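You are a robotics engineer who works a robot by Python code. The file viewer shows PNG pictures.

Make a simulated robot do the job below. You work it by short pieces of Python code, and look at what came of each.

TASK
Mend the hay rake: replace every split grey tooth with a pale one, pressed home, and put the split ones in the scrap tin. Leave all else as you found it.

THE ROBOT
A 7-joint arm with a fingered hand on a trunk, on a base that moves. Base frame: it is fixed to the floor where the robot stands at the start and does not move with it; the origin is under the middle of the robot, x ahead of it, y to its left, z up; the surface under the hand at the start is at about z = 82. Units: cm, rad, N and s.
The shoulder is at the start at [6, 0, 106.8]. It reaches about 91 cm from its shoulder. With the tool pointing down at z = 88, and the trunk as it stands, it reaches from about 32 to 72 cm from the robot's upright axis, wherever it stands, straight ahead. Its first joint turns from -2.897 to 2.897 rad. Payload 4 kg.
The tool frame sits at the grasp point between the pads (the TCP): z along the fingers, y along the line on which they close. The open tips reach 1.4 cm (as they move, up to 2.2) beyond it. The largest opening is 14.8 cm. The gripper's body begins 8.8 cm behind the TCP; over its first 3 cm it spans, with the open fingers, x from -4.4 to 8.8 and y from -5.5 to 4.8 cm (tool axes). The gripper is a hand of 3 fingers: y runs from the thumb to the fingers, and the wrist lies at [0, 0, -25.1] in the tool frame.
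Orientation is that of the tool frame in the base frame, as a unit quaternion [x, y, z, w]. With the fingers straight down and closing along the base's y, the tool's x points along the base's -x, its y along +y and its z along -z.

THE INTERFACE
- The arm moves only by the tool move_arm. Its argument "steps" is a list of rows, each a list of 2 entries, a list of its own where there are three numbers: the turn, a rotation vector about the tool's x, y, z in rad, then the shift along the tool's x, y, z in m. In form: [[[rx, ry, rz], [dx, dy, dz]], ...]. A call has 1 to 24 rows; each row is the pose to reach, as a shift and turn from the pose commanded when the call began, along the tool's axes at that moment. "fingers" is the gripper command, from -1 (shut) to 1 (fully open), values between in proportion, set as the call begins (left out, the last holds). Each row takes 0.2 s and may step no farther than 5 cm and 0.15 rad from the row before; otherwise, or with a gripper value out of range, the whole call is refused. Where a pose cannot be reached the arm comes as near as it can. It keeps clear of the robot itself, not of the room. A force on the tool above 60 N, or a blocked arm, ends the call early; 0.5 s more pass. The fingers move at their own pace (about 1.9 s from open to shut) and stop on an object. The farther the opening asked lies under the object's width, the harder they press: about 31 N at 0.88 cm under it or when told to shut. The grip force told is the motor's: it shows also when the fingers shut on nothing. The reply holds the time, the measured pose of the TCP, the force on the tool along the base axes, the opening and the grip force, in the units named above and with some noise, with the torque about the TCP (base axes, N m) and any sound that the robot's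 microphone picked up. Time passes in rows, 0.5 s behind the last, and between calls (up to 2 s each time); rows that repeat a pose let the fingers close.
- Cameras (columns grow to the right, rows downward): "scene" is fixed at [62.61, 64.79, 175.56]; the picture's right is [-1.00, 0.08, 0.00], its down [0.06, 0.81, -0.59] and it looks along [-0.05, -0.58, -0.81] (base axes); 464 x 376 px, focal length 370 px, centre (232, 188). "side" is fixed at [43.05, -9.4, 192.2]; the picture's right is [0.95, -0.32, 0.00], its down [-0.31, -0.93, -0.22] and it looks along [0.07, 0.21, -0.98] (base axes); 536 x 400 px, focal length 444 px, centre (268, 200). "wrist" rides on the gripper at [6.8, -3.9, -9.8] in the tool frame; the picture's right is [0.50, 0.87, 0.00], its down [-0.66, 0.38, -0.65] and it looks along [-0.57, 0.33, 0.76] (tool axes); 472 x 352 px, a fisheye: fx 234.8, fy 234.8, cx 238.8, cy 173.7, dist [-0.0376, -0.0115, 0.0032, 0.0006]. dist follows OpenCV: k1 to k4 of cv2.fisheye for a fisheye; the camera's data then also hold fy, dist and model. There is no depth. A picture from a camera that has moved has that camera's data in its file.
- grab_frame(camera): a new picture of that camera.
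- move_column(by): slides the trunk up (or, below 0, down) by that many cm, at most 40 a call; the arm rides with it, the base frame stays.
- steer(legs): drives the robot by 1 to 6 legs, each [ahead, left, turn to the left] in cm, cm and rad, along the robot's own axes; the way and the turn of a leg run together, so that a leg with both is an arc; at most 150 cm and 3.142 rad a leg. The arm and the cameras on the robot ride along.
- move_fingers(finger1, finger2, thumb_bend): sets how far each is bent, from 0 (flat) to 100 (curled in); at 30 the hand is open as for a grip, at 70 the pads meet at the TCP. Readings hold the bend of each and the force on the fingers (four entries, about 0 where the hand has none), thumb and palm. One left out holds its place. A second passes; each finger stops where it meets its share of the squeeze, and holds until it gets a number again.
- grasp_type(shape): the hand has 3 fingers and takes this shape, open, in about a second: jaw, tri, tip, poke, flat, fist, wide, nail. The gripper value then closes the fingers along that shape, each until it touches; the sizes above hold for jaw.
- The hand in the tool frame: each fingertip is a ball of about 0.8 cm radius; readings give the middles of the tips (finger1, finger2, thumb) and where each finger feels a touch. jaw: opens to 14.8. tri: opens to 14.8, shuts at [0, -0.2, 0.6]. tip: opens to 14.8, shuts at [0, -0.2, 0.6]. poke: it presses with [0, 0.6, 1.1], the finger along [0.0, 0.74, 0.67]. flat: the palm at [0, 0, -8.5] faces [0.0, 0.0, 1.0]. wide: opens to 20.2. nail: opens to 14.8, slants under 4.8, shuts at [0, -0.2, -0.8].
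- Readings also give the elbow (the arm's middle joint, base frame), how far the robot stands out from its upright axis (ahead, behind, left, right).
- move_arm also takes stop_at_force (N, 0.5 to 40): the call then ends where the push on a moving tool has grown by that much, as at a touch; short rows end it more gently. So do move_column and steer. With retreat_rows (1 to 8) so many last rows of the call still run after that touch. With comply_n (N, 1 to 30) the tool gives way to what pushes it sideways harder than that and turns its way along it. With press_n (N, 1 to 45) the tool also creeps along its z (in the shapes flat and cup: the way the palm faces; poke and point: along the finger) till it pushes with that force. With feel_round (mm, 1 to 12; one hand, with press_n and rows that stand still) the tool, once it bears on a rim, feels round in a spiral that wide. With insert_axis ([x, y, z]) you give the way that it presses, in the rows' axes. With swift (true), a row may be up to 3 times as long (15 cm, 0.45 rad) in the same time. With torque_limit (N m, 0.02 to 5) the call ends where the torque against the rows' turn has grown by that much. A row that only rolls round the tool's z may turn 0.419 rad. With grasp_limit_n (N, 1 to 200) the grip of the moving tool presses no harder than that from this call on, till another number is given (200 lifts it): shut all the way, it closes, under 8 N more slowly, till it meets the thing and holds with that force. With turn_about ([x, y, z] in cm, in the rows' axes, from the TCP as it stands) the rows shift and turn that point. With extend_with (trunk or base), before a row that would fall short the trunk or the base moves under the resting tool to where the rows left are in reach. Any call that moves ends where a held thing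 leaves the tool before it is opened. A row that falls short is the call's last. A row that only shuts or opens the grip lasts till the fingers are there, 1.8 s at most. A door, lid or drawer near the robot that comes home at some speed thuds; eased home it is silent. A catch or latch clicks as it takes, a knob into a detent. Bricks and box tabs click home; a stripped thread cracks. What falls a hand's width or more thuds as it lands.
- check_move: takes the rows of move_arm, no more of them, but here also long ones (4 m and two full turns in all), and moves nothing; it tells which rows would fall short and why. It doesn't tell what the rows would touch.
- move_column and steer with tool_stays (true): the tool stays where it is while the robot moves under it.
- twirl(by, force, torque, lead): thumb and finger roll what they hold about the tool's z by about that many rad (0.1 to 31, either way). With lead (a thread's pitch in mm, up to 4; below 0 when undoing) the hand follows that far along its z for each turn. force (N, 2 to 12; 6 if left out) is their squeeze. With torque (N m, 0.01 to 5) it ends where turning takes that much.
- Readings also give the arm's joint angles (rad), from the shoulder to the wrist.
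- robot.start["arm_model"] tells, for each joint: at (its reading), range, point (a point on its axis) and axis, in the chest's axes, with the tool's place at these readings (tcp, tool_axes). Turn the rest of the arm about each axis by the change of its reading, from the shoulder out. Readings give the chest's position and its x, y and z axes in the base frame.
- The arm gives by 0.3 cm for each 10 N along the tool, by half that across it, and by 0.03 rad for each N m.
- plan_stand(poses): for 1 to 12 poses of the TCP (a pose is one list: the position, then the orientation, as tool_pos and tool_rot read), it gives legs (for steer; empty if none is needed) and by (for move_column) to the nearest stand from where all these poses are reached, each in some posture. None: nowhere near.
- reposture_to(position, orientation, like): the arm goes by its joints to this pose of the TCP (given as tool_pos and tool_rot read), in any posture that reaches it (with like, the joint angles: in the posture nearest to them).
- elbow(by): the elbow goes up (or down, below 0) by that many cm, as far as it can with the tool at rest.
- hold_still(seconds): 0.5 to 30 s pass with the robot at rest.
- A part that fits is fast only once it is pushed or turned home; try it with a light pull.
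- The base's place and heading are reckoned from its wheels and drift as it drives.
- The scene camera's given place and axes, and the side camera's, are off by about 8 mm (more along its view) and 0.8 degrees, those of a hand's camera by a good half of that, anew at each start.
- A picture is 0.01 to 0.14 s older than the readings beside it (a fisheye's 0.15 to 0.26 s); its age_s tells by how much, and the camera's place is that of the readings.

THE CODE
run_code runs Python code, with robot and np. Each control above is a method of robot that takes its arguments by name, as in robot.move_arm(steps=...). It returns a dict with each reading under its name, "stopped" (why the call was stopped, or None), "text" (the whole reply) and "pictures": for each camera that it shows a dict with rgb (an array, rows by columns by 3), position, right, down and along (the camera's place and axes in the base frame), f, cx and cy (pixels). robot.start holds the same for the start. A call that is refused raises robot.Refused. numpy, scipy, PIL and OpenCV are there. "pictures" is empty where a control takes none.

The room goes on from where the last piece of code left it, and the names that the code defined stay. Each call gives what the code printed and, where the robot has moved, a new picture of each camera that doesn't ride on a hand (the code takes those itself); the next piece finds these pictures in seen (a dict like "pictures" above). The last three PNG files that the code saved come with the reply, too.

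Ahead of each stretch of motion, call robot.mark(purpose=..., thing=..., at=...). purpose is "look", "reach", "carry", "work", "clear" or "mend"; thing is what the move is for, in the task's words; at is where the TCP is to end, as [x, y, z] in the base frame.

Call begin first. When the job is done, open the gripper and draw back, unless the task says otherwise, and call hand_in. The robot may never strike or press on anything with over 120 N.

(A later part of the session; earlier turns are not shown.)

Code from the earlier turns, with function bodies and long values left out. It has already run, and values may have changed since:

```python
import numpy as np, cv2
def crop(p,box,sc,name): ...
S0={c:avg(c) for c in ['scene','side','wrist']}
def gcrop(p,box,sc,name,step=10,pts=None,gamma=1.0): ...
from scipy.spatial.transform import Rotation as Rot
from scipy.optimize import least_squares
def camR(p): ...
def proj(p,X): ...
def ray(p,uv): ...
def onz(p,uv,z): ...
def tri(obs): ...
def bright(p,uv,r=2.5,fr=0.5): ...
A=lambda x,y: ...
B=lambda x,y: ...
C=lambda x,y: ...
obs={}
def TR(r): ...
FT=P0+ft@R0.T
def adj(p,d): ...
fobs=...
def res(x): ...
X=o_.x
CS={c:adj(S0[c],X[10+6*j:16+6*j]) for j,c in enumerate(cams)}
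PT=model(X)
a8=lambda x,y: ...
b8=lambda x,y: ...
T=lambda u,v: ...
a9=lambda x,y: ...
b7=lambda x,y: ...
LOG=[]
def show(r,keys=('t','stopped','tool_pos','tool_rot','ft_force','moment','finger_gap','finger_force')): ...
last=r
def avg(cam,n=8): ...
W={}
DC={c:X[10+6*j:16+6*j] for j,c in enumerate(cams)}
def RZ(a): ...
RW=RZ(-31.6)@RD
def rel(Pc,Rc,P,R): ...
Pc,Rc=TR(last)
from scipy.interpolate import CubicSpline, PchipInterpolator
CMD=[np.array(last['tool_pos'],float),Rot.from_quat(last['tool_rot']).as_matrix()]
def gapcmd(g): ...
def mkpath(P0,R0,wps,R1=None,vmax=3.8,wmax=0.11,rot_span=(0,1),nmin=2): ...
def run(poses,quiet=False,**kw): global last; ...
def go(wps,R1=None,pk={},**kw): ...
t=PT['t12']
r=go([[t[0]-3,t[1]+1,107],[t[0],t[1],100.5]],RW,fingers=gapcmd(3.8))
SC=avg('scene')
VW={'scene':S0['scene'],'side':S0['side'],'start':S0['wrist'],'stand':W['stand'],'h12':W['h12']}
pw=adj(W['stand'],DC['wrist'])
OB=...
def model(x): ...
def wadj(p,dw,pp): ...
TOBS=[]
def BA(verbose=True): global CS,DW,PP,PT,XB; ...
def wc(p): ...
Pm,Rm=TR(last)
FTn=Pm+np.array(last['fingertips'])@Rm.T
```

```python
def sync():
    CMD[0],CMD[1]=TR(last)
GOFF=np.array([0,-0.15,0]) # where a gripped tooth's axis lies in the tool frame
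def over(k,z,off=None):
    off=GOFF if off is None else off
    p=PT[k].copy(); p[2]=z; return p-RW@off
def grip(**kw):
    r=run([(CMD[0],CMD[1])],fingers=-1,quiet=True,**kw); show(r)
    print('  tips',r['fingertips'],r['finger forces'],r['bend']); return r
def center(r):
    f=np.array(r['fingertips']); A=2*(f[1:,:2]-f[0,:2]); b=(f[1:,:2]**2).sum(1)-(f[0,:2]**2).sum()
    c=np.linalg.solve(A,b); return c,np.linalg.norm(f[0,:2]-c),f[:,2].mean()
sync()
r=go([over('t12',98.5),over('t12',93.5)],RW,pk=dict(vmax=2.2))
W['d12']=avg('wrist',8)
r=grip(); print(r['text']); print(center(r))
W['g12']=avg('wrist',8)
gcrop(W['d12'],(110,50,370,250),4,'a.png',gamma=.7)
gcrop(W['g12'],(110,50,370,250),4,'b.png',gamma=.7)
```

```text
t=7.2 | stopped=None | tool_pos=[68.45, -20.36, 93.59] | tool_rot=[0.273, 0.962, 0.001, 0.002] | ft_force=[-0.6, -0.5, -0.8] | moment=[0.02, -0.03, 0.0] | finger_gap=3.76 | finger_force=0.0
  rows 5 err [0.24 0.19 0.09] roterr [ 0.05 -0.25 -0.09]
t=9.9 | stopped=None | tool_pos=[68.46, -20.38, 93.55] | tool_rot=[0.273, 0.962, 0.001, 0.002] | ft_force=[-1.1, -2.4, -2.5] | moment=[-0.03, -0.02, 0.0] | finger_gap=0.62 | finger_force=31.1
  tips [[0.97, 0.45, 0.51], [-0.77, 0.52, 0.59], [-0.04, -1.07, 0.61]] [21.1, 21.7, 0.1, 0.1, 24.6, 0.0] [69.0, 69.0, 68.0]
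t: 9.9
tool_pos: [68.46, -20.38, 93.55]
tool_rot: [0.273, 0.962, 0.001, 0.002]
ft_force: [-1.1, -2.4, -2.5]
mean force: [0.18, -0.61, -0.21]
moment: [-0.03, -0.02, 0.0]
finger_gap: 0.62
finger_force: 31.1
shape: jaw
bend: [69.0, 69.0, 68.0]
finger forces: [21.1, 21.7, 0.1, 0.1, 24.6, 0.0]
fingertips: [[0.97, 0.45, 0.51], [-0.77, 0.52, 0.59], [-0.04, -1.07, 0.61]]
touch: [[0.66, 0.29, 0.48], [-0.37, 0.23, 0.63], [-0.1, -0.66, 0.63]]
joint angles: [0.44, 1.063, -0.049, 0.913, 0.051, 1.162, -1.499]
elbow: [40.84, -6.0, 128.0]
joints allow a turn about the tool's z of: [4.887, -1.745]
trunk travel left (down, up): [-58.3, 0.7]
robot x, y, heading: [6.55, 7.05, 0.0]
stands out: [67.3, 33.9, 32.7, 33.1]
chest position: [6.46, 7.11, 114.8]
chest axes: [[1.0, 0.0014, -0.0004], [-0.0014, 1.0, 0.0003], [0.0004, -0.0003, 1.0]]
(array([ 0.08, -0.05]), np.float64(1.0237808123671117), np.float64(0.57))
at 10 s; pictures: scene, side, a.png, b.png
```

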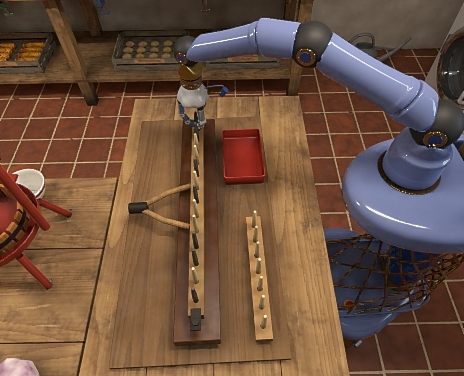

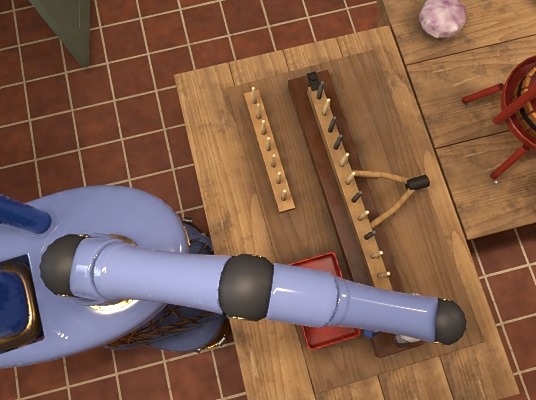

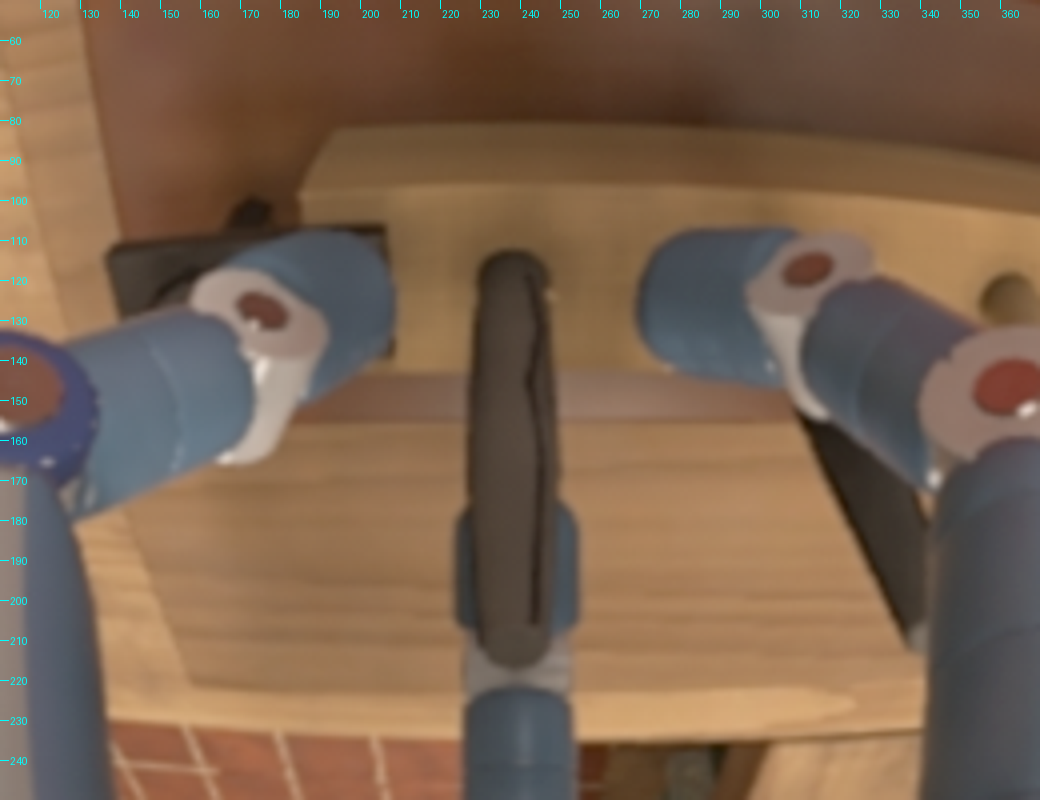

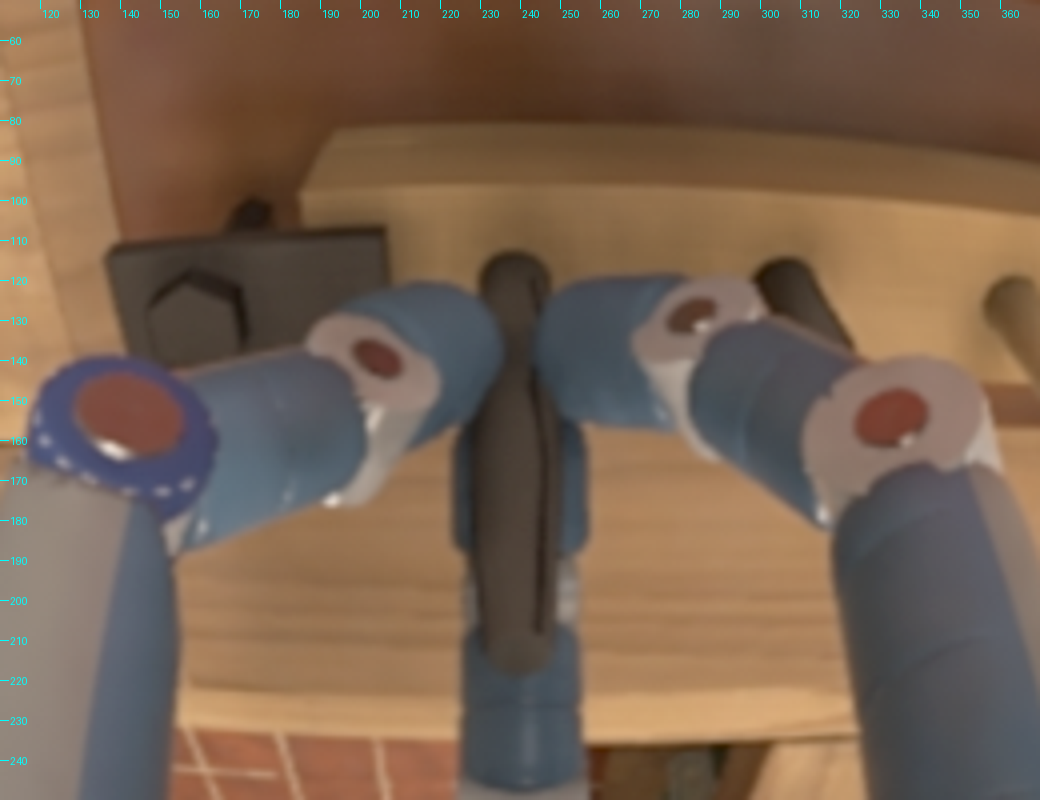

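```python
for v in ['h12','d12','g12']:
    print(v,W[v]['position'],proj(wc(W[v]),np.array([PT['f12'],PT['t12'],PT['f11'],PT['f10']])).round(1).tolist())
robot.mark(purpose='work',thing='split grey tooth',at=[68.4,-20.4,98.8])
def up(dzs,**kw):
    return run([(CMD[0]+[0,0,d],CMD[1]) for d in dzs],**kw)
r=up([0.25,0.6,1.1,1.8,2.6,3.5,4.4,5.0,5.3]); print(r['text'])
W['p12']=avg('wrist',8)
gcrop(W['p12'],(170,50,330,230),6,'a.png',gamma=.7)
SC=avg('scene'); gcrop(SC,(170,80,230,150),12,'b.png',gamma=.8)
```

```text
h12 [ 60.35 -20.42 110.47] [[238.6, 89.2], [238.9, 130.6], [287.4, 90.3], [331.9, 93.7]]
d12 [ 60.48 -20.19 103.4 ] [[235.3, 122.6], [233.7, 215.8], [302.8, 123.8], [360.2, 127.3]]
g12 [ 60.5  -20.21 103.36] [[235.8, 122.7], [234.3, 216.3], [303.5, 123.9], [360.8, 127.5]]
t=12.4 | stopped=None | tool_pos=[68.37, -20.47, 99.04] | tool_rot=[0.273, 0.962, 0.001, 0.002] | ft_force=[-0.3, 0.0, -0.9] | moment=[0.0, 0.03, 0.03] | finger_gap=0.68 | finger_force=21.4
  rows 9 err [0.16 0.08 0.24] roterr [ 0.05 -0.25 -0.09]
t: 12.4
tool_pos: [68.37, -20.47, 99.04]
tool_rot: [0.273, 0.962, 0.001, 0.002]
ft_force: [-0.3, 0.0, -0.9]
moment: [0.0, 0.03, 0.03]
finger_gap: 0.68
finger_force: 21.4
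shape: jaw
bend: [69.0, 69.0, 67.0]
finger forces: [20.6, 21.4, 0.0, 0.1, 22.9, 0.0]
fingertips: [[0.98, 0.66, 0.48], [-0.77, 0.52, 0.59], [0.0, -1.11, 0.5]]
touch: [[0.55, 0.33, 0.54], [-0.39, 0.22, 0.53], [-0.02, -0.69, 0.47]]
joint angles: [0.442, 0.998, -0.047, 0.867, 0.045, 1.272, -1.497]
elbow: [39.82, -6.14, 129.81]
joints allow a turn about the tool's z of: [4.887, -1.745]
trunk travel left (down, up): [-58.3, 0.7]
robot x, y, heading: [6.55, 7.05, 0.0]
stands out: [67.2, 33.9, 32.7, 33.0]
chest position: [6.44, 7.15, 114.8]
chest axes: [[1.0, 0.0016, -0.0001], [-0.0016, 1.0, 0.0], [0.0001, 0.0, 1.0]]
heard: pop
at 12 s; pictures: scene, side, a.png, b.png
```

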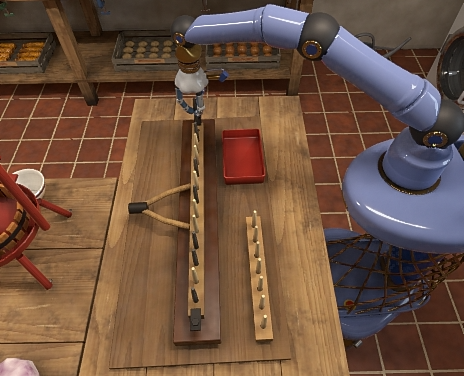

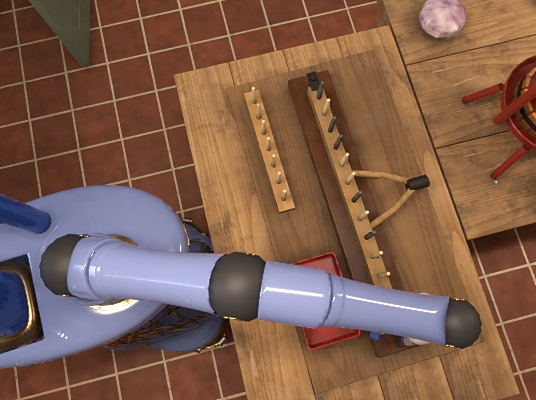

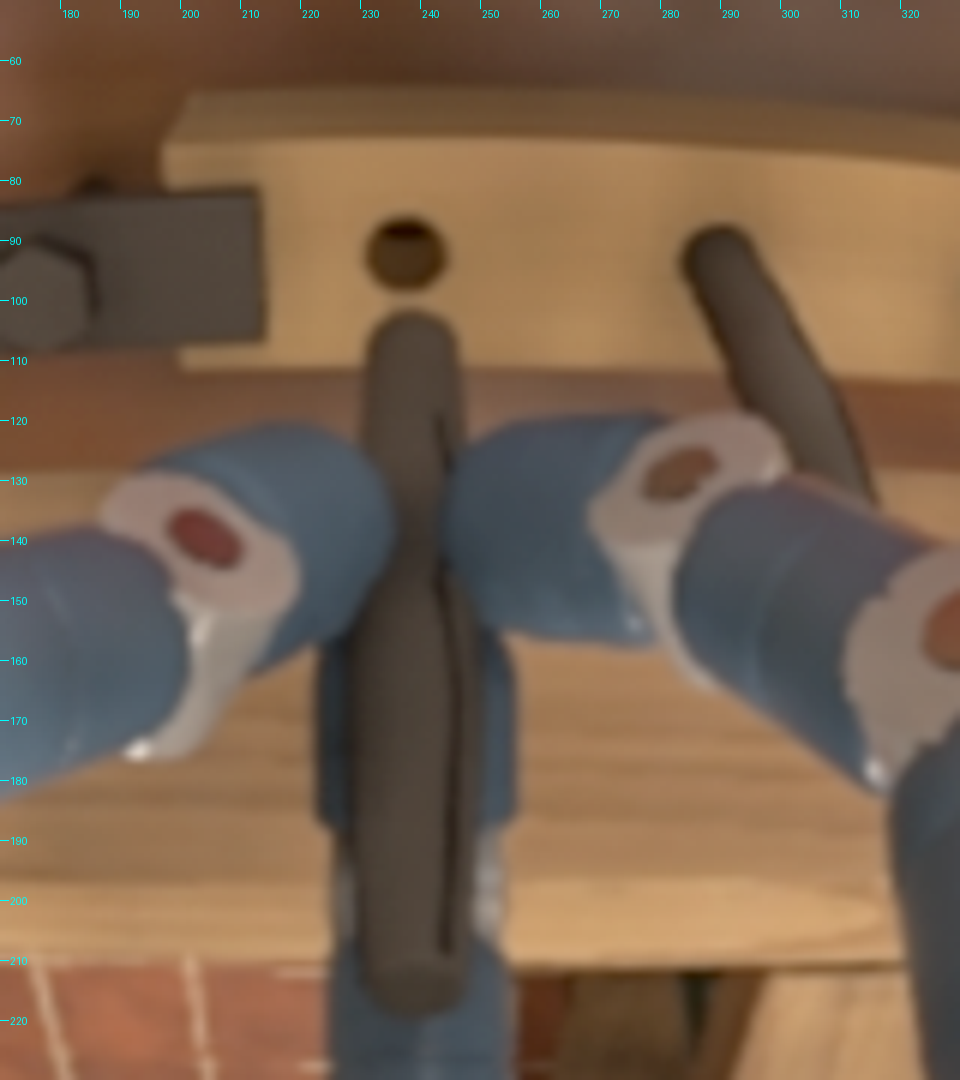

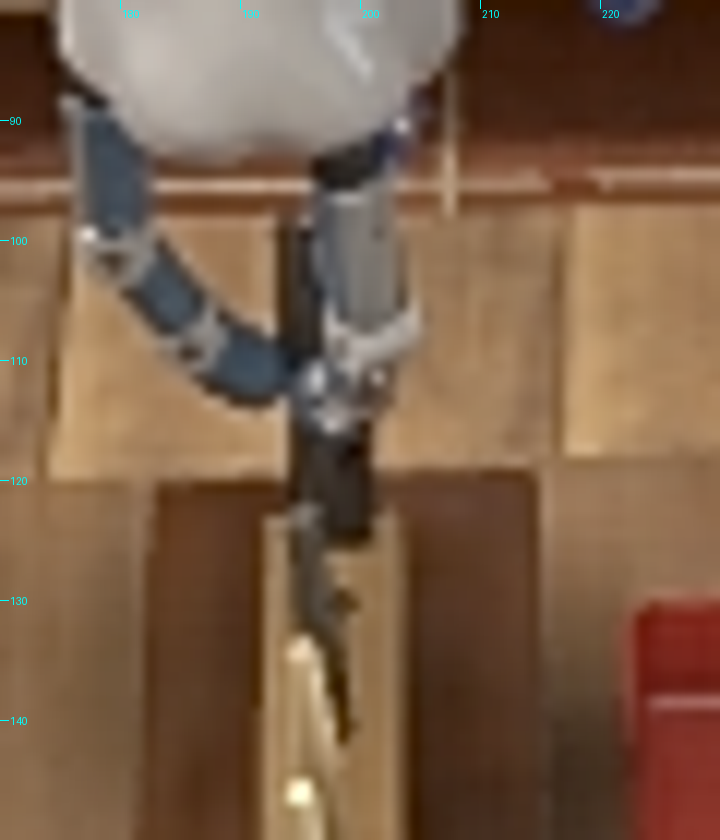

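```python
W['p12b']=avg('wrist',8)
print(np.abs(W['p12b']['rgb'].astype(int)-W['p12']['rgb']).mean(),W['p12b']['position'],W['p12']['position'],W['p12b']['age_s'])
for v,rr in [('h12',LOG[0]),('d12',LOG[1]),('g12',LOG[2]),('p12',LOG[3])]:
    P_,R_=TR(rr); print(v,R_.T@(W[v]['position']-P_),Rot.from_matrix(camR(W[v])@R_@Rc.T if False else camR(W[v])@R_).as_rotvec()*57.3)
print(proj(wc(W['p12']),np.array([PT['f12'],PT['f11'],PT['f10'],PT['t9'],PT['t7']])))
gcrop(W['p12b'],(270,70,472,180),6,'a.png',gamma=.7)
gcrop(W['d12'],(340,100,472,240),8,'b.png',gamma=.7)
```

```text
0.7021258667180277 [ 60.41 -20.18 108.83] [ 60.41 -20.18 108.83] 0.18
h12 [ 6.69 -3.79 -9.93] [ 36.99  21.45 -57.3 ]
d12 [ 6.84 -4.01 -9.84] [ 36.96  21.31 -57.32]
g12 [ 6.83 -4.01 -9.84] [ 36.91  21.34 -57.32]
p12 [ 6.89 -3.9  -9.82] [ 37.05  21.33 -57.3 ]
[[235.8   93.26]
 [288.14  94.36]
 [335.52  97.98]
 [417.09 148.77]
 [468.77 154.17]]
at 12 s; pictures: a.png, b.png
```

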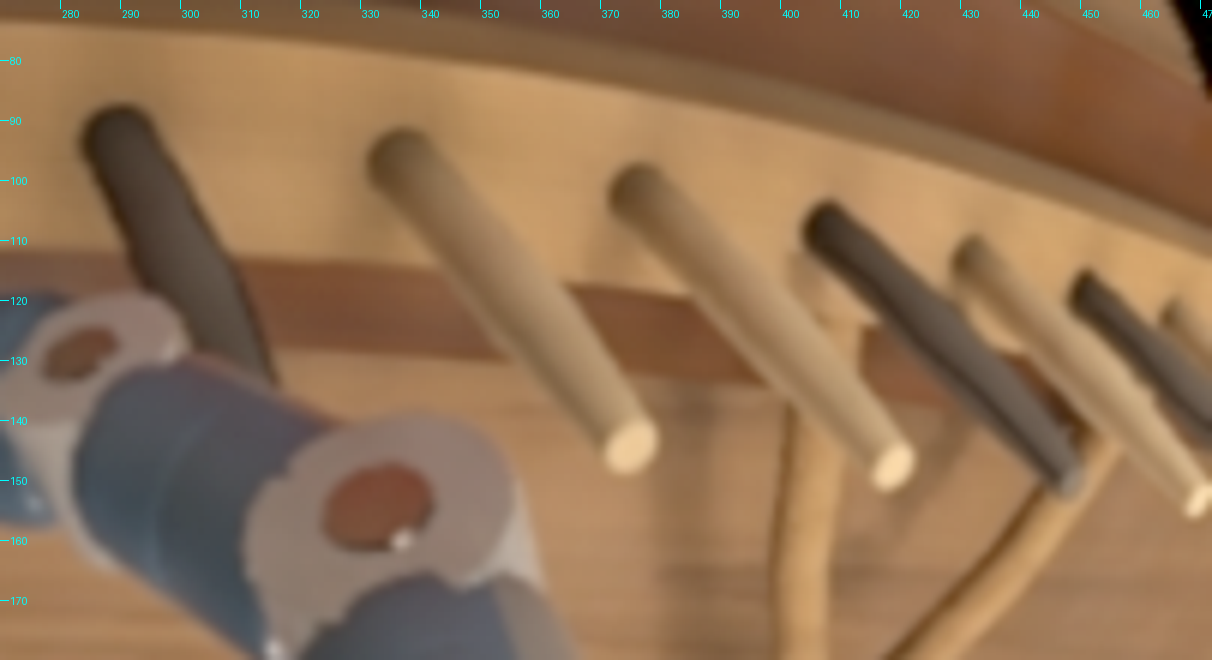

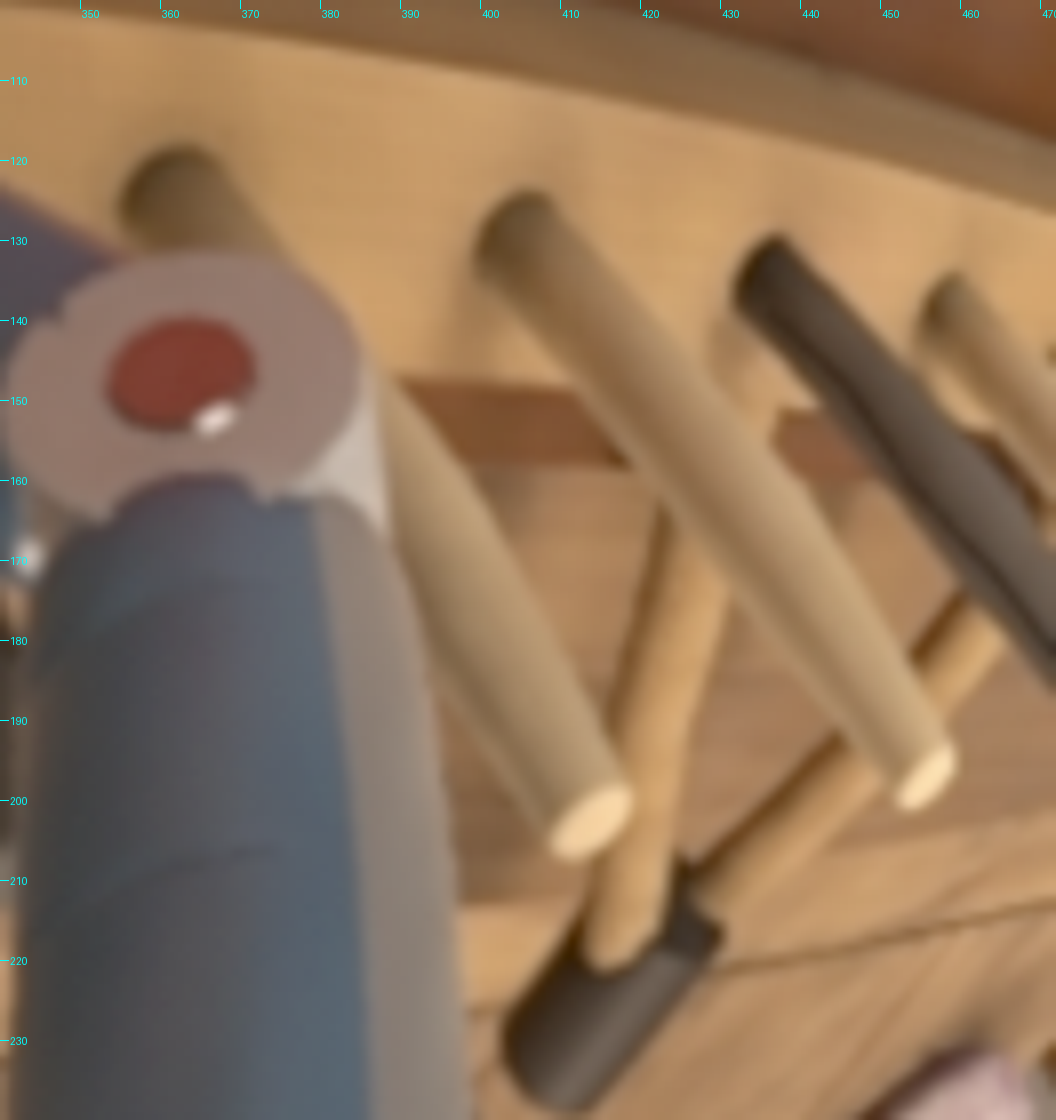

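```python
VW['d12']=W['d12']; VW['p12']=W['p12']
p6=lambda x,y:(270+x/6,70+y/6); d8=lambda x,y:(340+x/8,100+y/8)
OB+=[('p12','f12',(237.7,92.3),.3),('p12','f11',p6(119,138),.5),('p12','f10',p6(402,161),.6),('p12','f9',p6(639,194),.6),('p12','t10',p6(631,446),.3),('p12','t9',p6(893,466),.3),('p12','t7',p6(1198,500),.5),
     ('d12','f12',(238.6,120.8),.5),('d12','t12',(238.8,210.5),1.),('d12','t10',d8(592,821),.3),('d12','t9',d8(926,776),.3),('d12','f10',d8(180,203),.7),('d12','f9',d8(522,243),.7)]
import inspect
def BA(verbose=True,sp=.1,sr=.002):
    global XB,PT,CS,DW,PP
    wv=[v for v in VW if v not in('scene','side')]
    def cams_(x):
        cs={'scene':adj(VW['scene'],x[12:18]),'side':adj(VW['side'],x[18:24])}
        for j,v in enumerate(wv): cs[v]=adj(wadj(VW[v],x[24:30],x[30:32]),x[32+6*j:38+6*j])
        return cs
    def res(x):
        cs=cams_(x); pts=model(x); r=[]
        for v,k,uv,sg in OB: r+=list((proj(cs[v],pts[k])[0]-uv)/sg)
        for v,Pw,uv,sg in TOBS: r+=list((proj(cs[v],Pw)[0]-uv)/sg)
        for c in ['scene','side']:
            for k,uv in fobs[c].items(): r+=list((proj(cs[c],FT[k])[0]-uv)/1.5)
        for a,f in [(12,1),(18,1),(24,.55)]: r+=list(x[a:a+3]/(np.array([.5,.5,.9])*f))+list(x[a+3:a+6]/(0.009*f))
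        r+=list((x[30:32]-.25)/.4); r.append((x[11]-x[7]+7.42)/.15)
        r+=list((model(x)['t12'][:2]-[68.3,-20.45])/.15)   # felt with the fingers
        for j,v in enumerate(wv):
            r+=list(x[32+6*j:35+6*j]/(.2 if v=='start' else sp))+list(x[35+6*j:38+6*j]/(.003 if v=='start' else sr))
        return np.array(r)
    x0=np.r_[XB[:32],np.zeros(6*len(wv))]
    o=least_squares(res,x0,loss='soft_l1',f_scale=2); XB=o.x; PT=model(XB); CS=cams_(XB); DW=XB[24:30]; PP=XB[30:32]
    if verbose:
        print('model',XB[:12],'\nsd',np.sqrt(np.diag(np.linalg.inv(o.jac.T@o.jac)))[:12],'\nwrist',DW*[1,1,1,57,57,57],PP,'cost',o.cost,len(o.fun))
        for j,v in enumerate(wv): print('  ',v,CS[v]['position']-wc(VW[v])['position'],XB[35+6*j:38+6*j]*57.3)
        for v,k,uv,sg in OB:
            e=proj(CS[v],PT[k])[0]-uv
            if np.abs(e).max()>2*sg: print('  res',v,k,e)
BA()
print(PT['t12'],PT['f12'])
# tooth in the hand
def onx(p,uv,x):
    d=ray(p,uv); return p['position']+d*(x-p['position'][0])/d[0]
for uv in [(238.5,108.5),(238.8,214)]: print(onx(CS['p12'],uv,PT['t12'][0]))
for v,rr in [('h12',LOG[0]),('d12',LOG[1]),('p12',LOG[3])]:
    P_,R_=TR(rr); print(v,R_.T@(CS[v]['position']-P_))
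c=CS['scene'];d=CS['side']
T=lambda u,v:tri([(CS['scene'],u),(CS['side'],v)])
print('tin',T(a9(395,580),b7(375,362)),T(a9(718,570),b7(35,465)),T(a9(383,200),b7(562,938)))
print('tin floor',T(a9(392,268),b7(527,922)), onz(CS['scene'],a9(410,635),82),onz(CS['scene'],a9(712,620),82))
```

```text
model [69.69 34.69 97.21 -0.12 -4.6  54.27 40.5  92.72 -0.11 -4.5  89.49 85.3 ] 
sd [0.22 0.24 0.23 0.01 0.02 0.23 0.26 0.24 0.02 0.02 0.25 0.29] 
wrist [-0.03  0.09  0.28  0.33 -0.1  -0.14] [0.21 0.14] cost 15.228778807882374 219
   start [-0.06 -0.02  0.02] [ 0.06 -0.03 -0.09]
   stand [0.   0.01 0.  ] [ 0.01 -0.   -0.03]
   h12 [-0.05  0.11 -0.05] [-0.01 -0.05  0.06]
   d12 [ 0.05 -0.08  0.07] [-0.01  0.04 -0.01]
   p12 [ 0.03 -0.04 -0.03] [0.02 0.01 0.  ]
[ 68.23 -20.51  97.21] [ 68.23 -20.51  89.49]
[ 68.23 -20.45  92.85]
[ 68.23 -20.46 102.61]
h12 [ 6.56 -3.62 -9.73]
d12 [ 6.52 -3.96 -9.76]
p12 [ 6.61 -3.82 -9.64]
tin (array([60.74, -2.82, 86.86]), [array([0.2, 0. ]), array([ 0.2, -0. ])]) (array([48.63, -2.59, 86.54]), [array([0., 0.]), array([ 0., -0.])]) (array([ 60.14, -22.3 ,  87.15]), [array([-0.1, -0. ]), array([-0.2,  0. ])])
tin floor (array([ 59.85, -21.92,  83.45]), [array([-0., -0.]), array([-0.,  0.])]) [60.27 -3.8  82.  ] [48.45 -3.6  82.  ]
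at 12 s; pictures: none, as the robot has not moved
```

```python
def hand_spheres(rt=1.0,held=False,below=6.2):
    S=[]
    o=(rt-1.0)
    chain=np.array([[rt,0.6,1.0],[3.0+o*.85,-0.55,1.1],[4.8+o*.55,-3.6,1.2],[4.3,-8.6,1.2]])
    for a in [30,150,270]:
        e=np.array([np.cos(np.radians(a)),np.sin(np.radians(a))])
        for i in range(3):
            for q in np.linspace(0,1,5,endpoint=False):
                c=chain[i]*(1-q)+chain[i+1]*q; S.append([*(e*c[0]),c[1],c[2]])
    S.append([6.8,-3.9,-10.5,2.0]); S.append([0,0,-13,5.])
    if held:
        for z in np.linspace(0,below-.4,8): S.append([0,0,z,.6])
    return np.array(S)
GONE=set(['t12'])
def boxd(p,lo,hi): return np.linalg.norm(np.maximum(np.maximum(np.array(lo)-p,p-np.array(hi)),0),axis=-1)
def clearance(poses,rt=1.0,held=False,skip=(),start=None):
    S=hand_spheres(rt,held); best=(99,)
    poses=[start or (CMD[0],CMD[1])]+list(poses); out={}
    for i in range(len(poses)-1):
        for q in [.33,.66,1]:
            P=poses[i][0]*(1-q)+poses[i+1][0]*q; R=poses[i][1]@Rot.from_rotvec(q*Rot.from_matrix(poses[i][1].T@poses[i+1][1]).as_rotvec()).as_matrix()
            C_=P+S[:,:3]@R.T; D={}
            for k in PT:
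                if k[0] in 'tr' and k not in GONE and k not in skip:
                    t=PT[k]; D[k]=np.hypot(np.linalg.norm(C_[:,:2]-t[:2],axis=1),np.maximum(C_[:,2]-t[2]+.5,0))-.57
            if 'head' not in skip: D['head']=boxd(C_,[66.2,-29,80],[71.8,43,89.6])
            D['board']=boxd(C_,[62.3,-30,80],[76,44,86.4])
            if 'rack' not in skip: D['rack']=boxd(C_,[51.3,10.2,80],[56.5,43.5,85.4])
            D['tin']=np.min([boxd(C_,[48.2,-22.5,80],[49,-2.4,86.9]),boxd(C_,[59.7,-22.5,80],[60.9,-2.4,86.9]),boxd(C_,[48.2,-22.5,80],[60.9,-21.6,86.9]),boxd(C_,[48.2,-3.4,80],[60.9,-2.4,86.9])],0)
            D['floor']=C_[:,2]-82.4
            for k,d in D.items():
                m=(d-S[:,3]).min()
                if m<out.get(k,(99,))[0]: out[k]=(round(float(m),2),i)
    return sorted(out.items(),key=lambda a:a[1][0])[:4]
def tilt(deg,az): 
    return Rot.from_rotvec(np.radians(deg)*np.array([-np.sin(np.radians(az)),np.cos(np.radians(az)),0])).as_matrix()
RT=tilt(35,62)@RW
drop=np.array([53.2,-13.9,88.9])
path=mkpath(CMD[0],CMD[1],[[62.5,-19.3,99.0],[55.5,-15,94.5],drop],RT,rot_span=(.15,.95),wmax=.13)
print(len(path),clearance(path,held=True), drop+RT@[0,0,6.2])
print(robot.check_move(steps=[rel(CMD[0],CMD[1],p,R) for p,R in path])['text'])
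robot.mark(purpose='carry',thing='split grey tooth to the scrap tin',at=drop.tolist())
r=run(path)
W['tin']=avg('wrist',4); gcrop(W['tin'],(0,0,472,352),2.5,'a.png',step=20,gamma=.8)
```

```text
8 [('floor', (1.15, 7)), ('tin', (2.04, 7)), ('t11', (2.18, 0)), ('head', (2.84, 0))] [ 51.53 -17.04  83.82]
every row is in reach
fingertips at the last pose, as now bent (base frame): [[52.7, -13.2, 88.1], [54.2, -14.2, 88.2], [52.8, -14.8, 89.1]]
t=14.5 | stopped=None | tool_pos=[53.41, -13.95, 88.82] | tool_rot=[0.261, 0.917, -0.295, -0.058] | ft_force=[0.7, -0.6, -0.2] | moment=[0.04, 0.02, 0.01] | finger_gap=0.67 | finger_force=22.2
  rows 8 err [ 0.21 -0.05 -0.08] roterr [-0.31 -0.59  0.04]
at 14 s; pictures: scene, side, a.png
```

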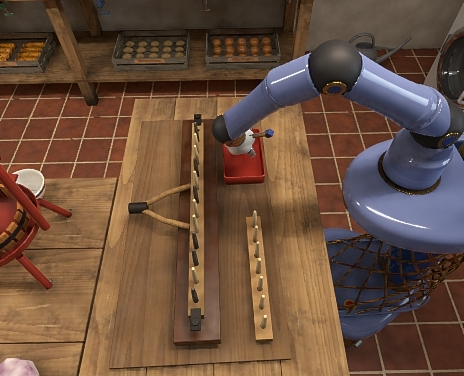

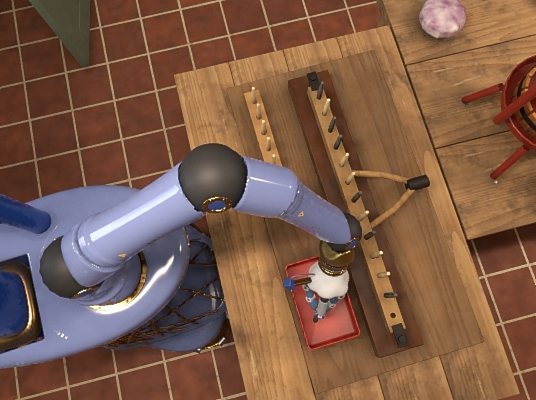

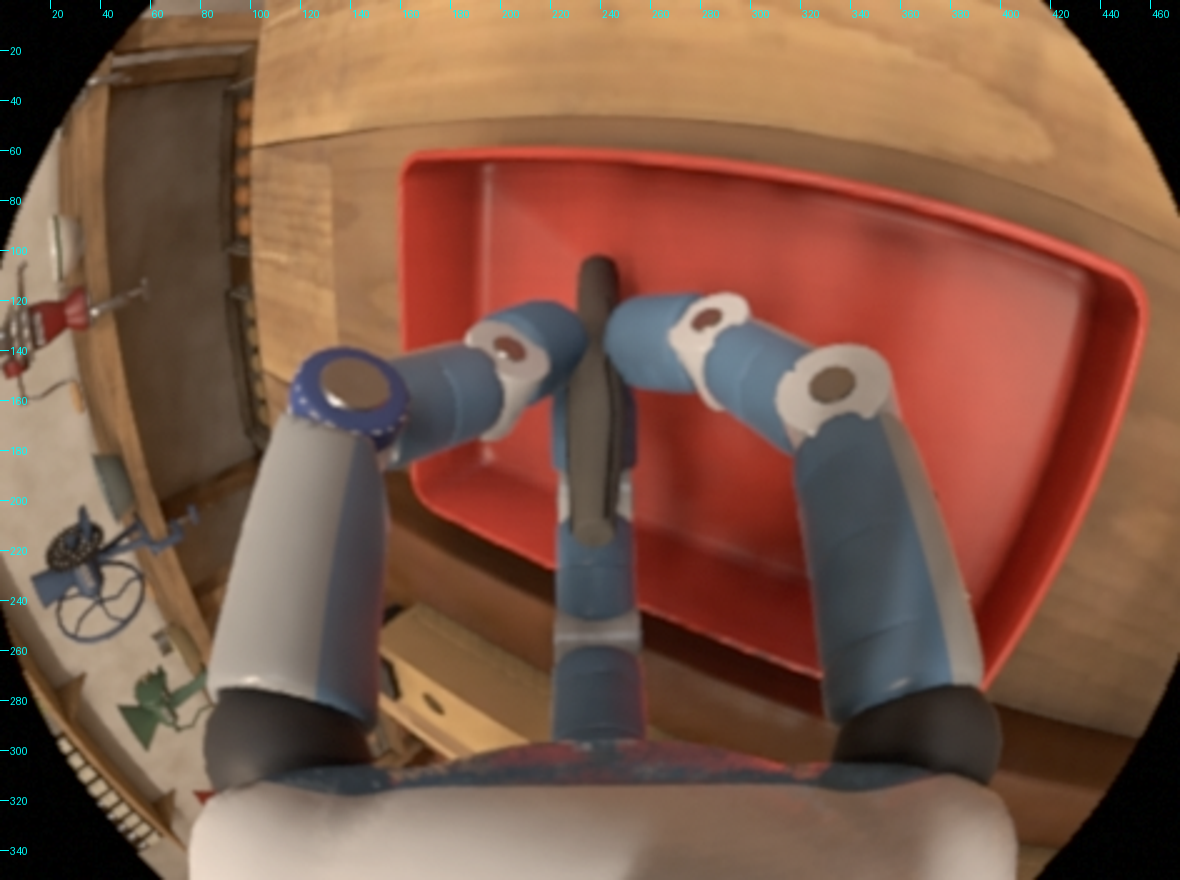

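```python
OPEN=gapcmd(3.6)
print(clearance([(CMD[0],CMD[1])],rt=2.6))
robot.mark(purpose='clear',thing='split grey tooth',at=drop.tolist())
r=run([(CMD[0],CMD[1])],fingers=OPEN); print(r['text'][-200:])
hv=over('r6',96.0)
path=mkpath(CMD[0],CMD[1],[CMD[0]+[.8,3,5],[hv[0],hv[1]-5,97.8],hv],RW,rot_span=(0.05,.8),wmax=.13)
print(len(path),clearance(path,rt=2.6))
robot.mark(purpose='reach',thing='pale tooth',at=over('r6',89.2).tolist())
r=run(path)
W['hr6']=avg('wrist',8)
keys=['r%d'%i for i in range(7)]+['g%d'%i for i in range(7)]
gcrop(W['hr6'],(0,0,472,352),2.5,'a.png',step=20,gamma=.8,pts=proj(wc(W['hr6']),np.array(list(PT.values()))))
gcrop(W['hr6'],(190,55,330,185),8,'b.png',gamma=.9,pts=proj(wc(W['hr6']),np.array([PT[k] for k in keys])))
```

```text
[('tin', (1.23, 0)), ('board', (3.54, 0)), ('floor', (4.18, 0)), ('head', (5.42, 0))]
t=15.8 | stopped=None | tool_pos=[53.42, -13.99, 88.86] | tool_rot=[0.261, 0.918, -0.294, -0.059] | ft_force=[0.1, -0.1, -0.4] | moment=[-0.03, 0.0, 0.04] | finger_gap=3.67 | finger_force=0.0
  rows 1 err [ 0.22 -0.09 -0.04] roterr [-0.14 -0.52  0.02]
7]
robot x, y, heading: [6.55, 7.05, 0.0]
stands out: [58.8, 33.9, 32.7, 31.6]
chest position: [6.44, 7.16, 114.79]
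chest axes: [[1.0, 0.0016, -0.0001], [-0.0016, 1.0, -0.0001], [0.0001, 0.0001, 1.0]]
10 [('tin', (1.57, 0)), ('r5', (2.44, 9)), ('r6', (2.44, 9)), ('board', (3.83, 0))]
t=18.3 | stopped=None | tool_pos=[53.74, 13.76, 95.84] | tool_rot=[0.274, 0.962, -0.002, 0.002] | ft_force=[0.2, -0.1, -0.2] | moment=[-0.02, 0.02, 0.01] | finger_gap=3.66 | finger_force=0.0
  rows 10 err [ 0.06  0.15 -0.16] roterr [-0.28 -0.16 -0.2 ]
at 18 s; pictures: scene, side, a.png, b.png
```

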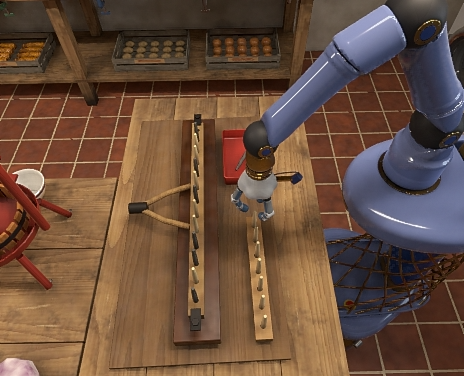

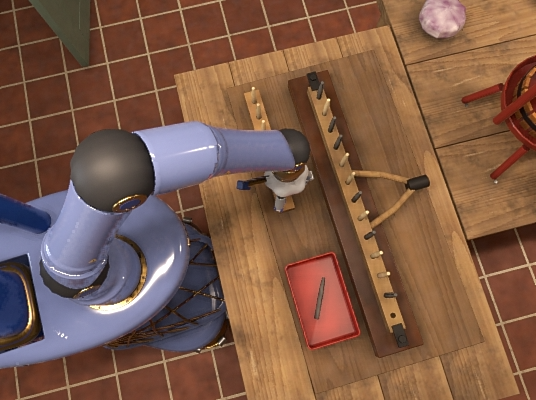

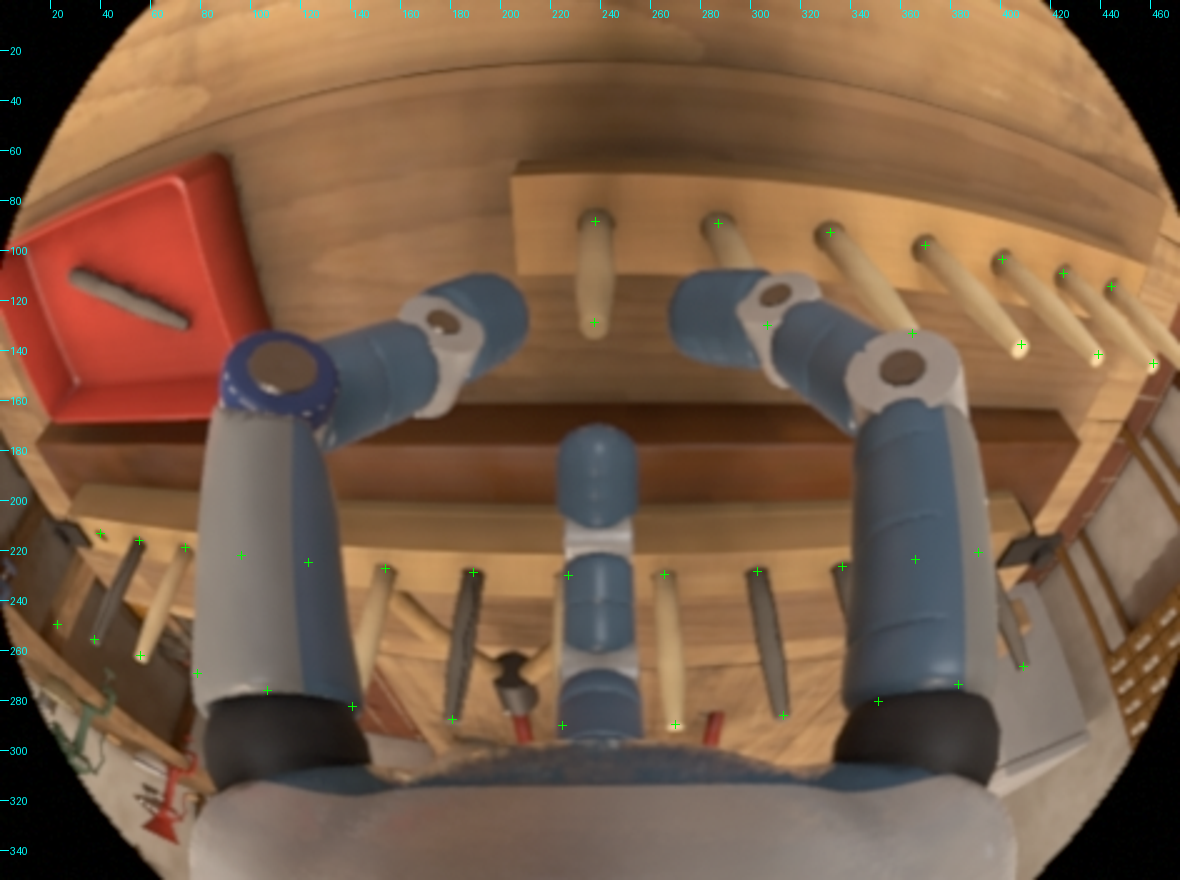

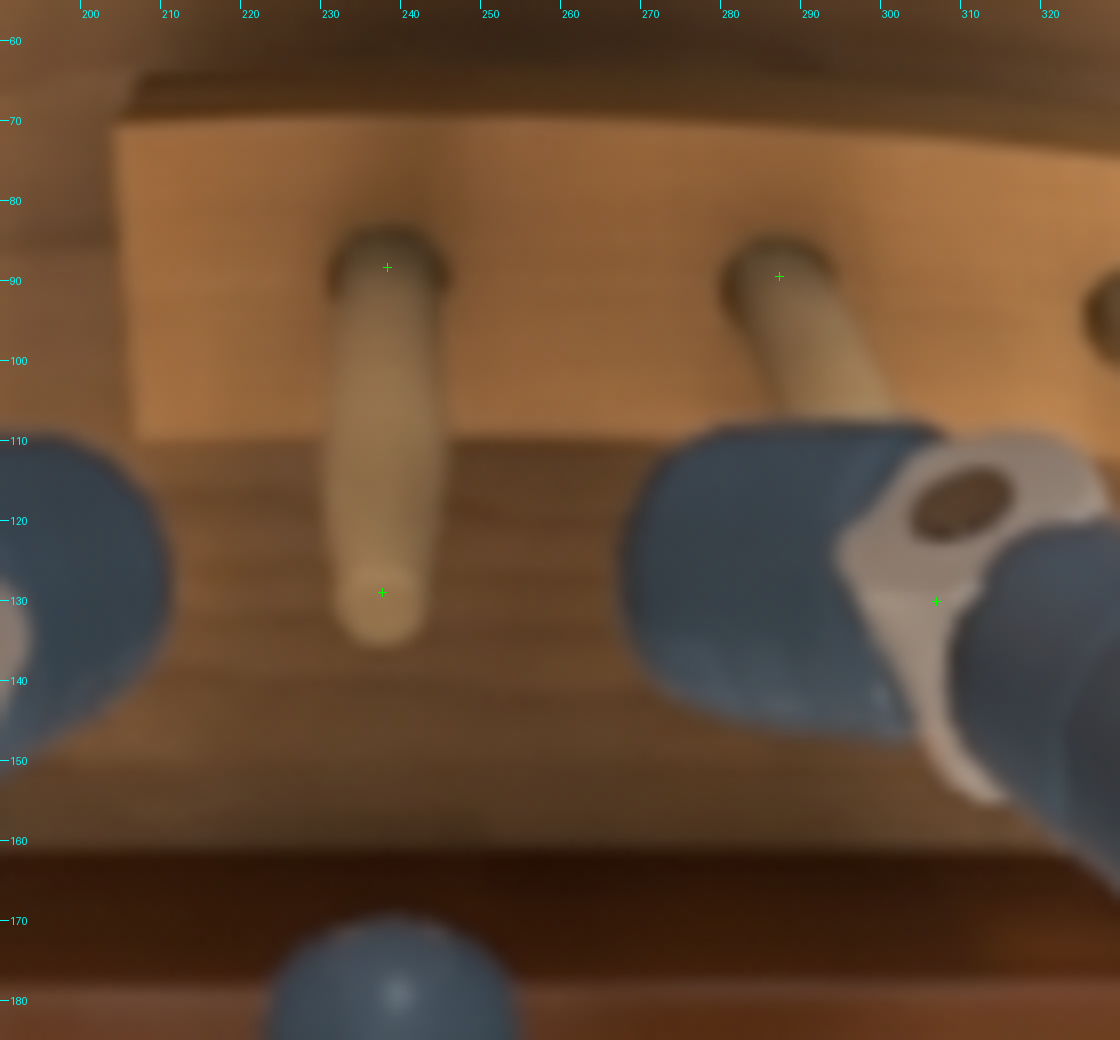

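```python
Rs=[];ps=[]
for v,rr in [('h12',LOG[0]),('d12',LOG[1]),('p12',LOG[3])]:
    P_,R_=TR(rr); Rs.append(camR(CS[v])@R_); ps.append(R_.T@(CS[v]['position']-P_))
RCT=Rot.from_matrix(np.array(Rs)).mean().as_matrix(); PCT=np.mean(ps,0)
HC=dict(W['p12']); HC['right'],HC['down'],HC['along']=RCT; HC['position']=PCT.copy(); HC['cx']+=PP[0]; HC['cy']+=PP[1]
print(PCT,'tooth in hand',onz(HC,(238.5,108.5),6.2),onz(HC,(238.8,214),-3.6))
def hcam(p,r=None):
    P_,R_=TR(r or last); q=dict(HC); q['rgb']=p['rgb']; q['position']=P_+R_@HC['position']; q['right'],q['down'],q['along']=RCT@R_.T; return q
c=hcam(W['hr6'])
tip=onz(c,(237.7,130.8),PT['r6'][2]); foot=onz(c,(238.5,90),PT['g6'][2]); print(tip,foot,last['tool_pos'],CMD[0])
GOFF=np.array([0.05,-0.07,0])
xy=(tip+foot)/2
tgt=np.r_[xy[:2],89.1]-RW@GOFF
shift=tgt-np.array(last['tool_pos']); print(shift)
end=CMD[0]+np.r_[shift[:2],0]; end[2]=89.15
r=go([[end[0],end[1],94.0],end],pk=dict(vmax=2.2))
W['dr6']=avg('wrist',6)
r=grip(); print(center(r),r.get('mean force'))
W['gr6']=avg('wrist',6)
gcrop(W['dr6'],(170,80,310,230),6,'a.png',gamma=.8)
gcrop(W['gr6'],(170,80,310,230),6,'b.png',gamma=.8)
```

```text
[ 6.56 -3.8  -9.71] tooth in hand [ 0.08 -0.05  6.2 ] [ 0.03 -0.02 -3.6 ]
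[53.77 13.69 92.72] [53.81 13.7  85.3 ] [53.74, 13.76, 95.84] [53.68 13.61 96.  ]
[ 0.13 -0.03 -6.74]
t=19.7 | stopped=None | tool_pos=[53.99, 13.54, 88.84] | tool_rot=[0.274, 0.962, -0.002, 0.001] | ft_force=[0.5, -0.5, 0.5] | moment=[-0.01, 0.02, -0.01] | finger_gap=3.66 | finger_force=0.1
  rows 5 err [ 0.18 -0.04 -0.31] roterr [-0.25 -0.05 -0.2 ]
t=21.4 | stopped=None | tool_pos=[53.99, 13.54, 88.88] | tool_rot=[0.274, 0.962, -0.002, 0.002] | ft_force=[0.5, 0.0, 0.1] | moment=[-0.01, 0.03, -0.01] | finger_gap=1.02 | finger_force=30.8
  tips [[0.86, 0.41, 0.53], [-0.95, 0.63, 0.51], [0.02, -1.14, 0.49]] [24.3, 23.9, 0.0, 0.1, 25.0, 0.0] [70.0, 69.0, 67.0]
(array([-0.12, -0.06]), np.float64(1.0848401641157448), np.float64(0.51)) [0.24, -0.17, 0.09]
at 21 s; pictures: scene, side, a.png, b.png
```

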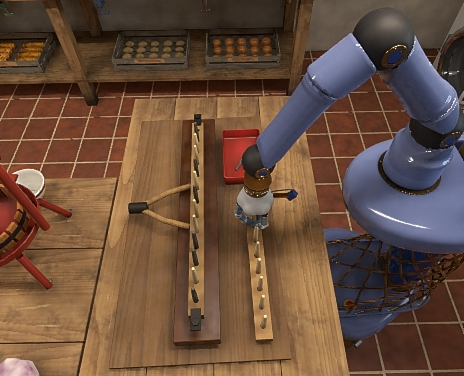

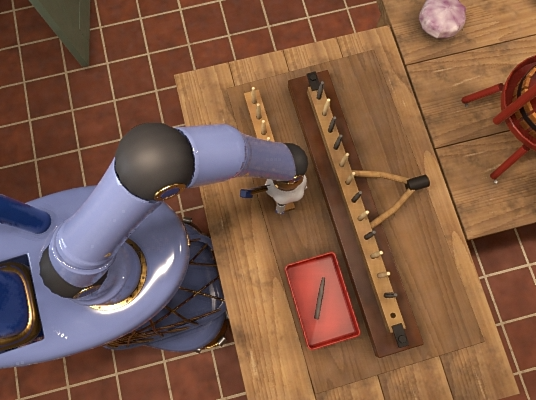

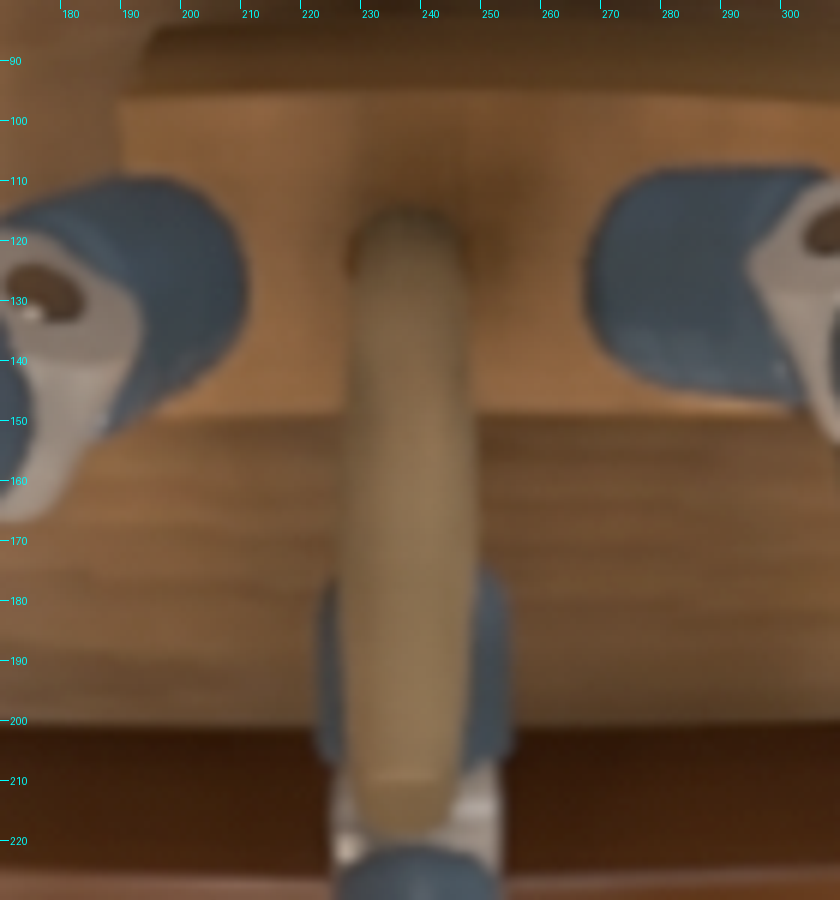

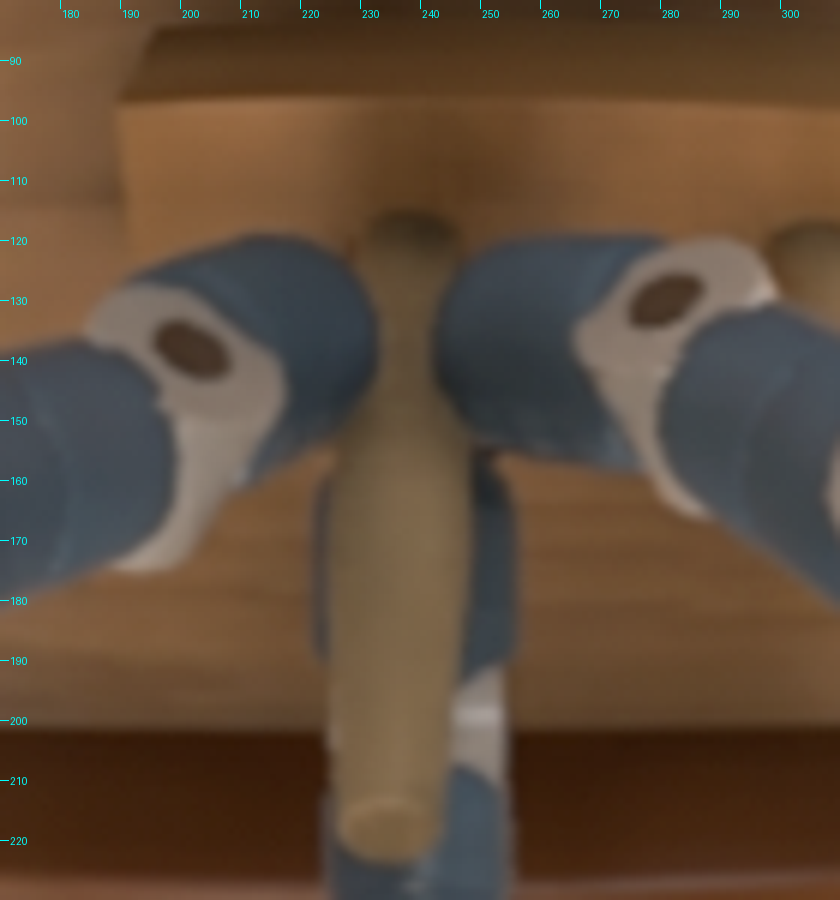

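```python
hv=over('f12',98.2)
c0=CMD[0].copy()
path=mkpath(c0,CMD[1],[c0+[0,0,2.0],c0+[0,0,4.0],[57,7,96],[60.5,-14,99],[65,hv[1]+.3,99.3],hv],RW,vmax=4.2)
# slow start while the tooth is still in its hole
path=[(c0+[0,0,.6],CMD[1])]+path
print(len(path),clearance(path[3:],held=True,skip=('r6',),start=path[2])); print(np.array([p for p,R in path]))
GONE.add('r6')
```

```text
14 [('t11', (1.5, 10)), ('head', (2.2, 10)), ('rack', (2.76, 0)), ('r5', (2.91, 0))]
[[ 53.81  13.58  89.75]
 [ 53.81  13.58  90.93]
 [ 54.21  12.89  94.16]
 [ 55.95   9.61  95.38]
 [ 57.25   6.03  96.23]
 [ 57.97   2.26  97.  ]
 [ 58.45  -1.58  97.64]
 [ 58.88  -5.44  98.18]
 [ 59.41  -9.3   98.61]
 [ 60.23 -13.11  98.94]
 [ 61.68 -16.74  99.15]
 [ 64.09 -19.78  99.29]
 [ 66.92 -20.43  98.78]
 [ 68.31 -20.48  98.2 ]]
at 21 s; pictures: none, as the robot has not moved
```

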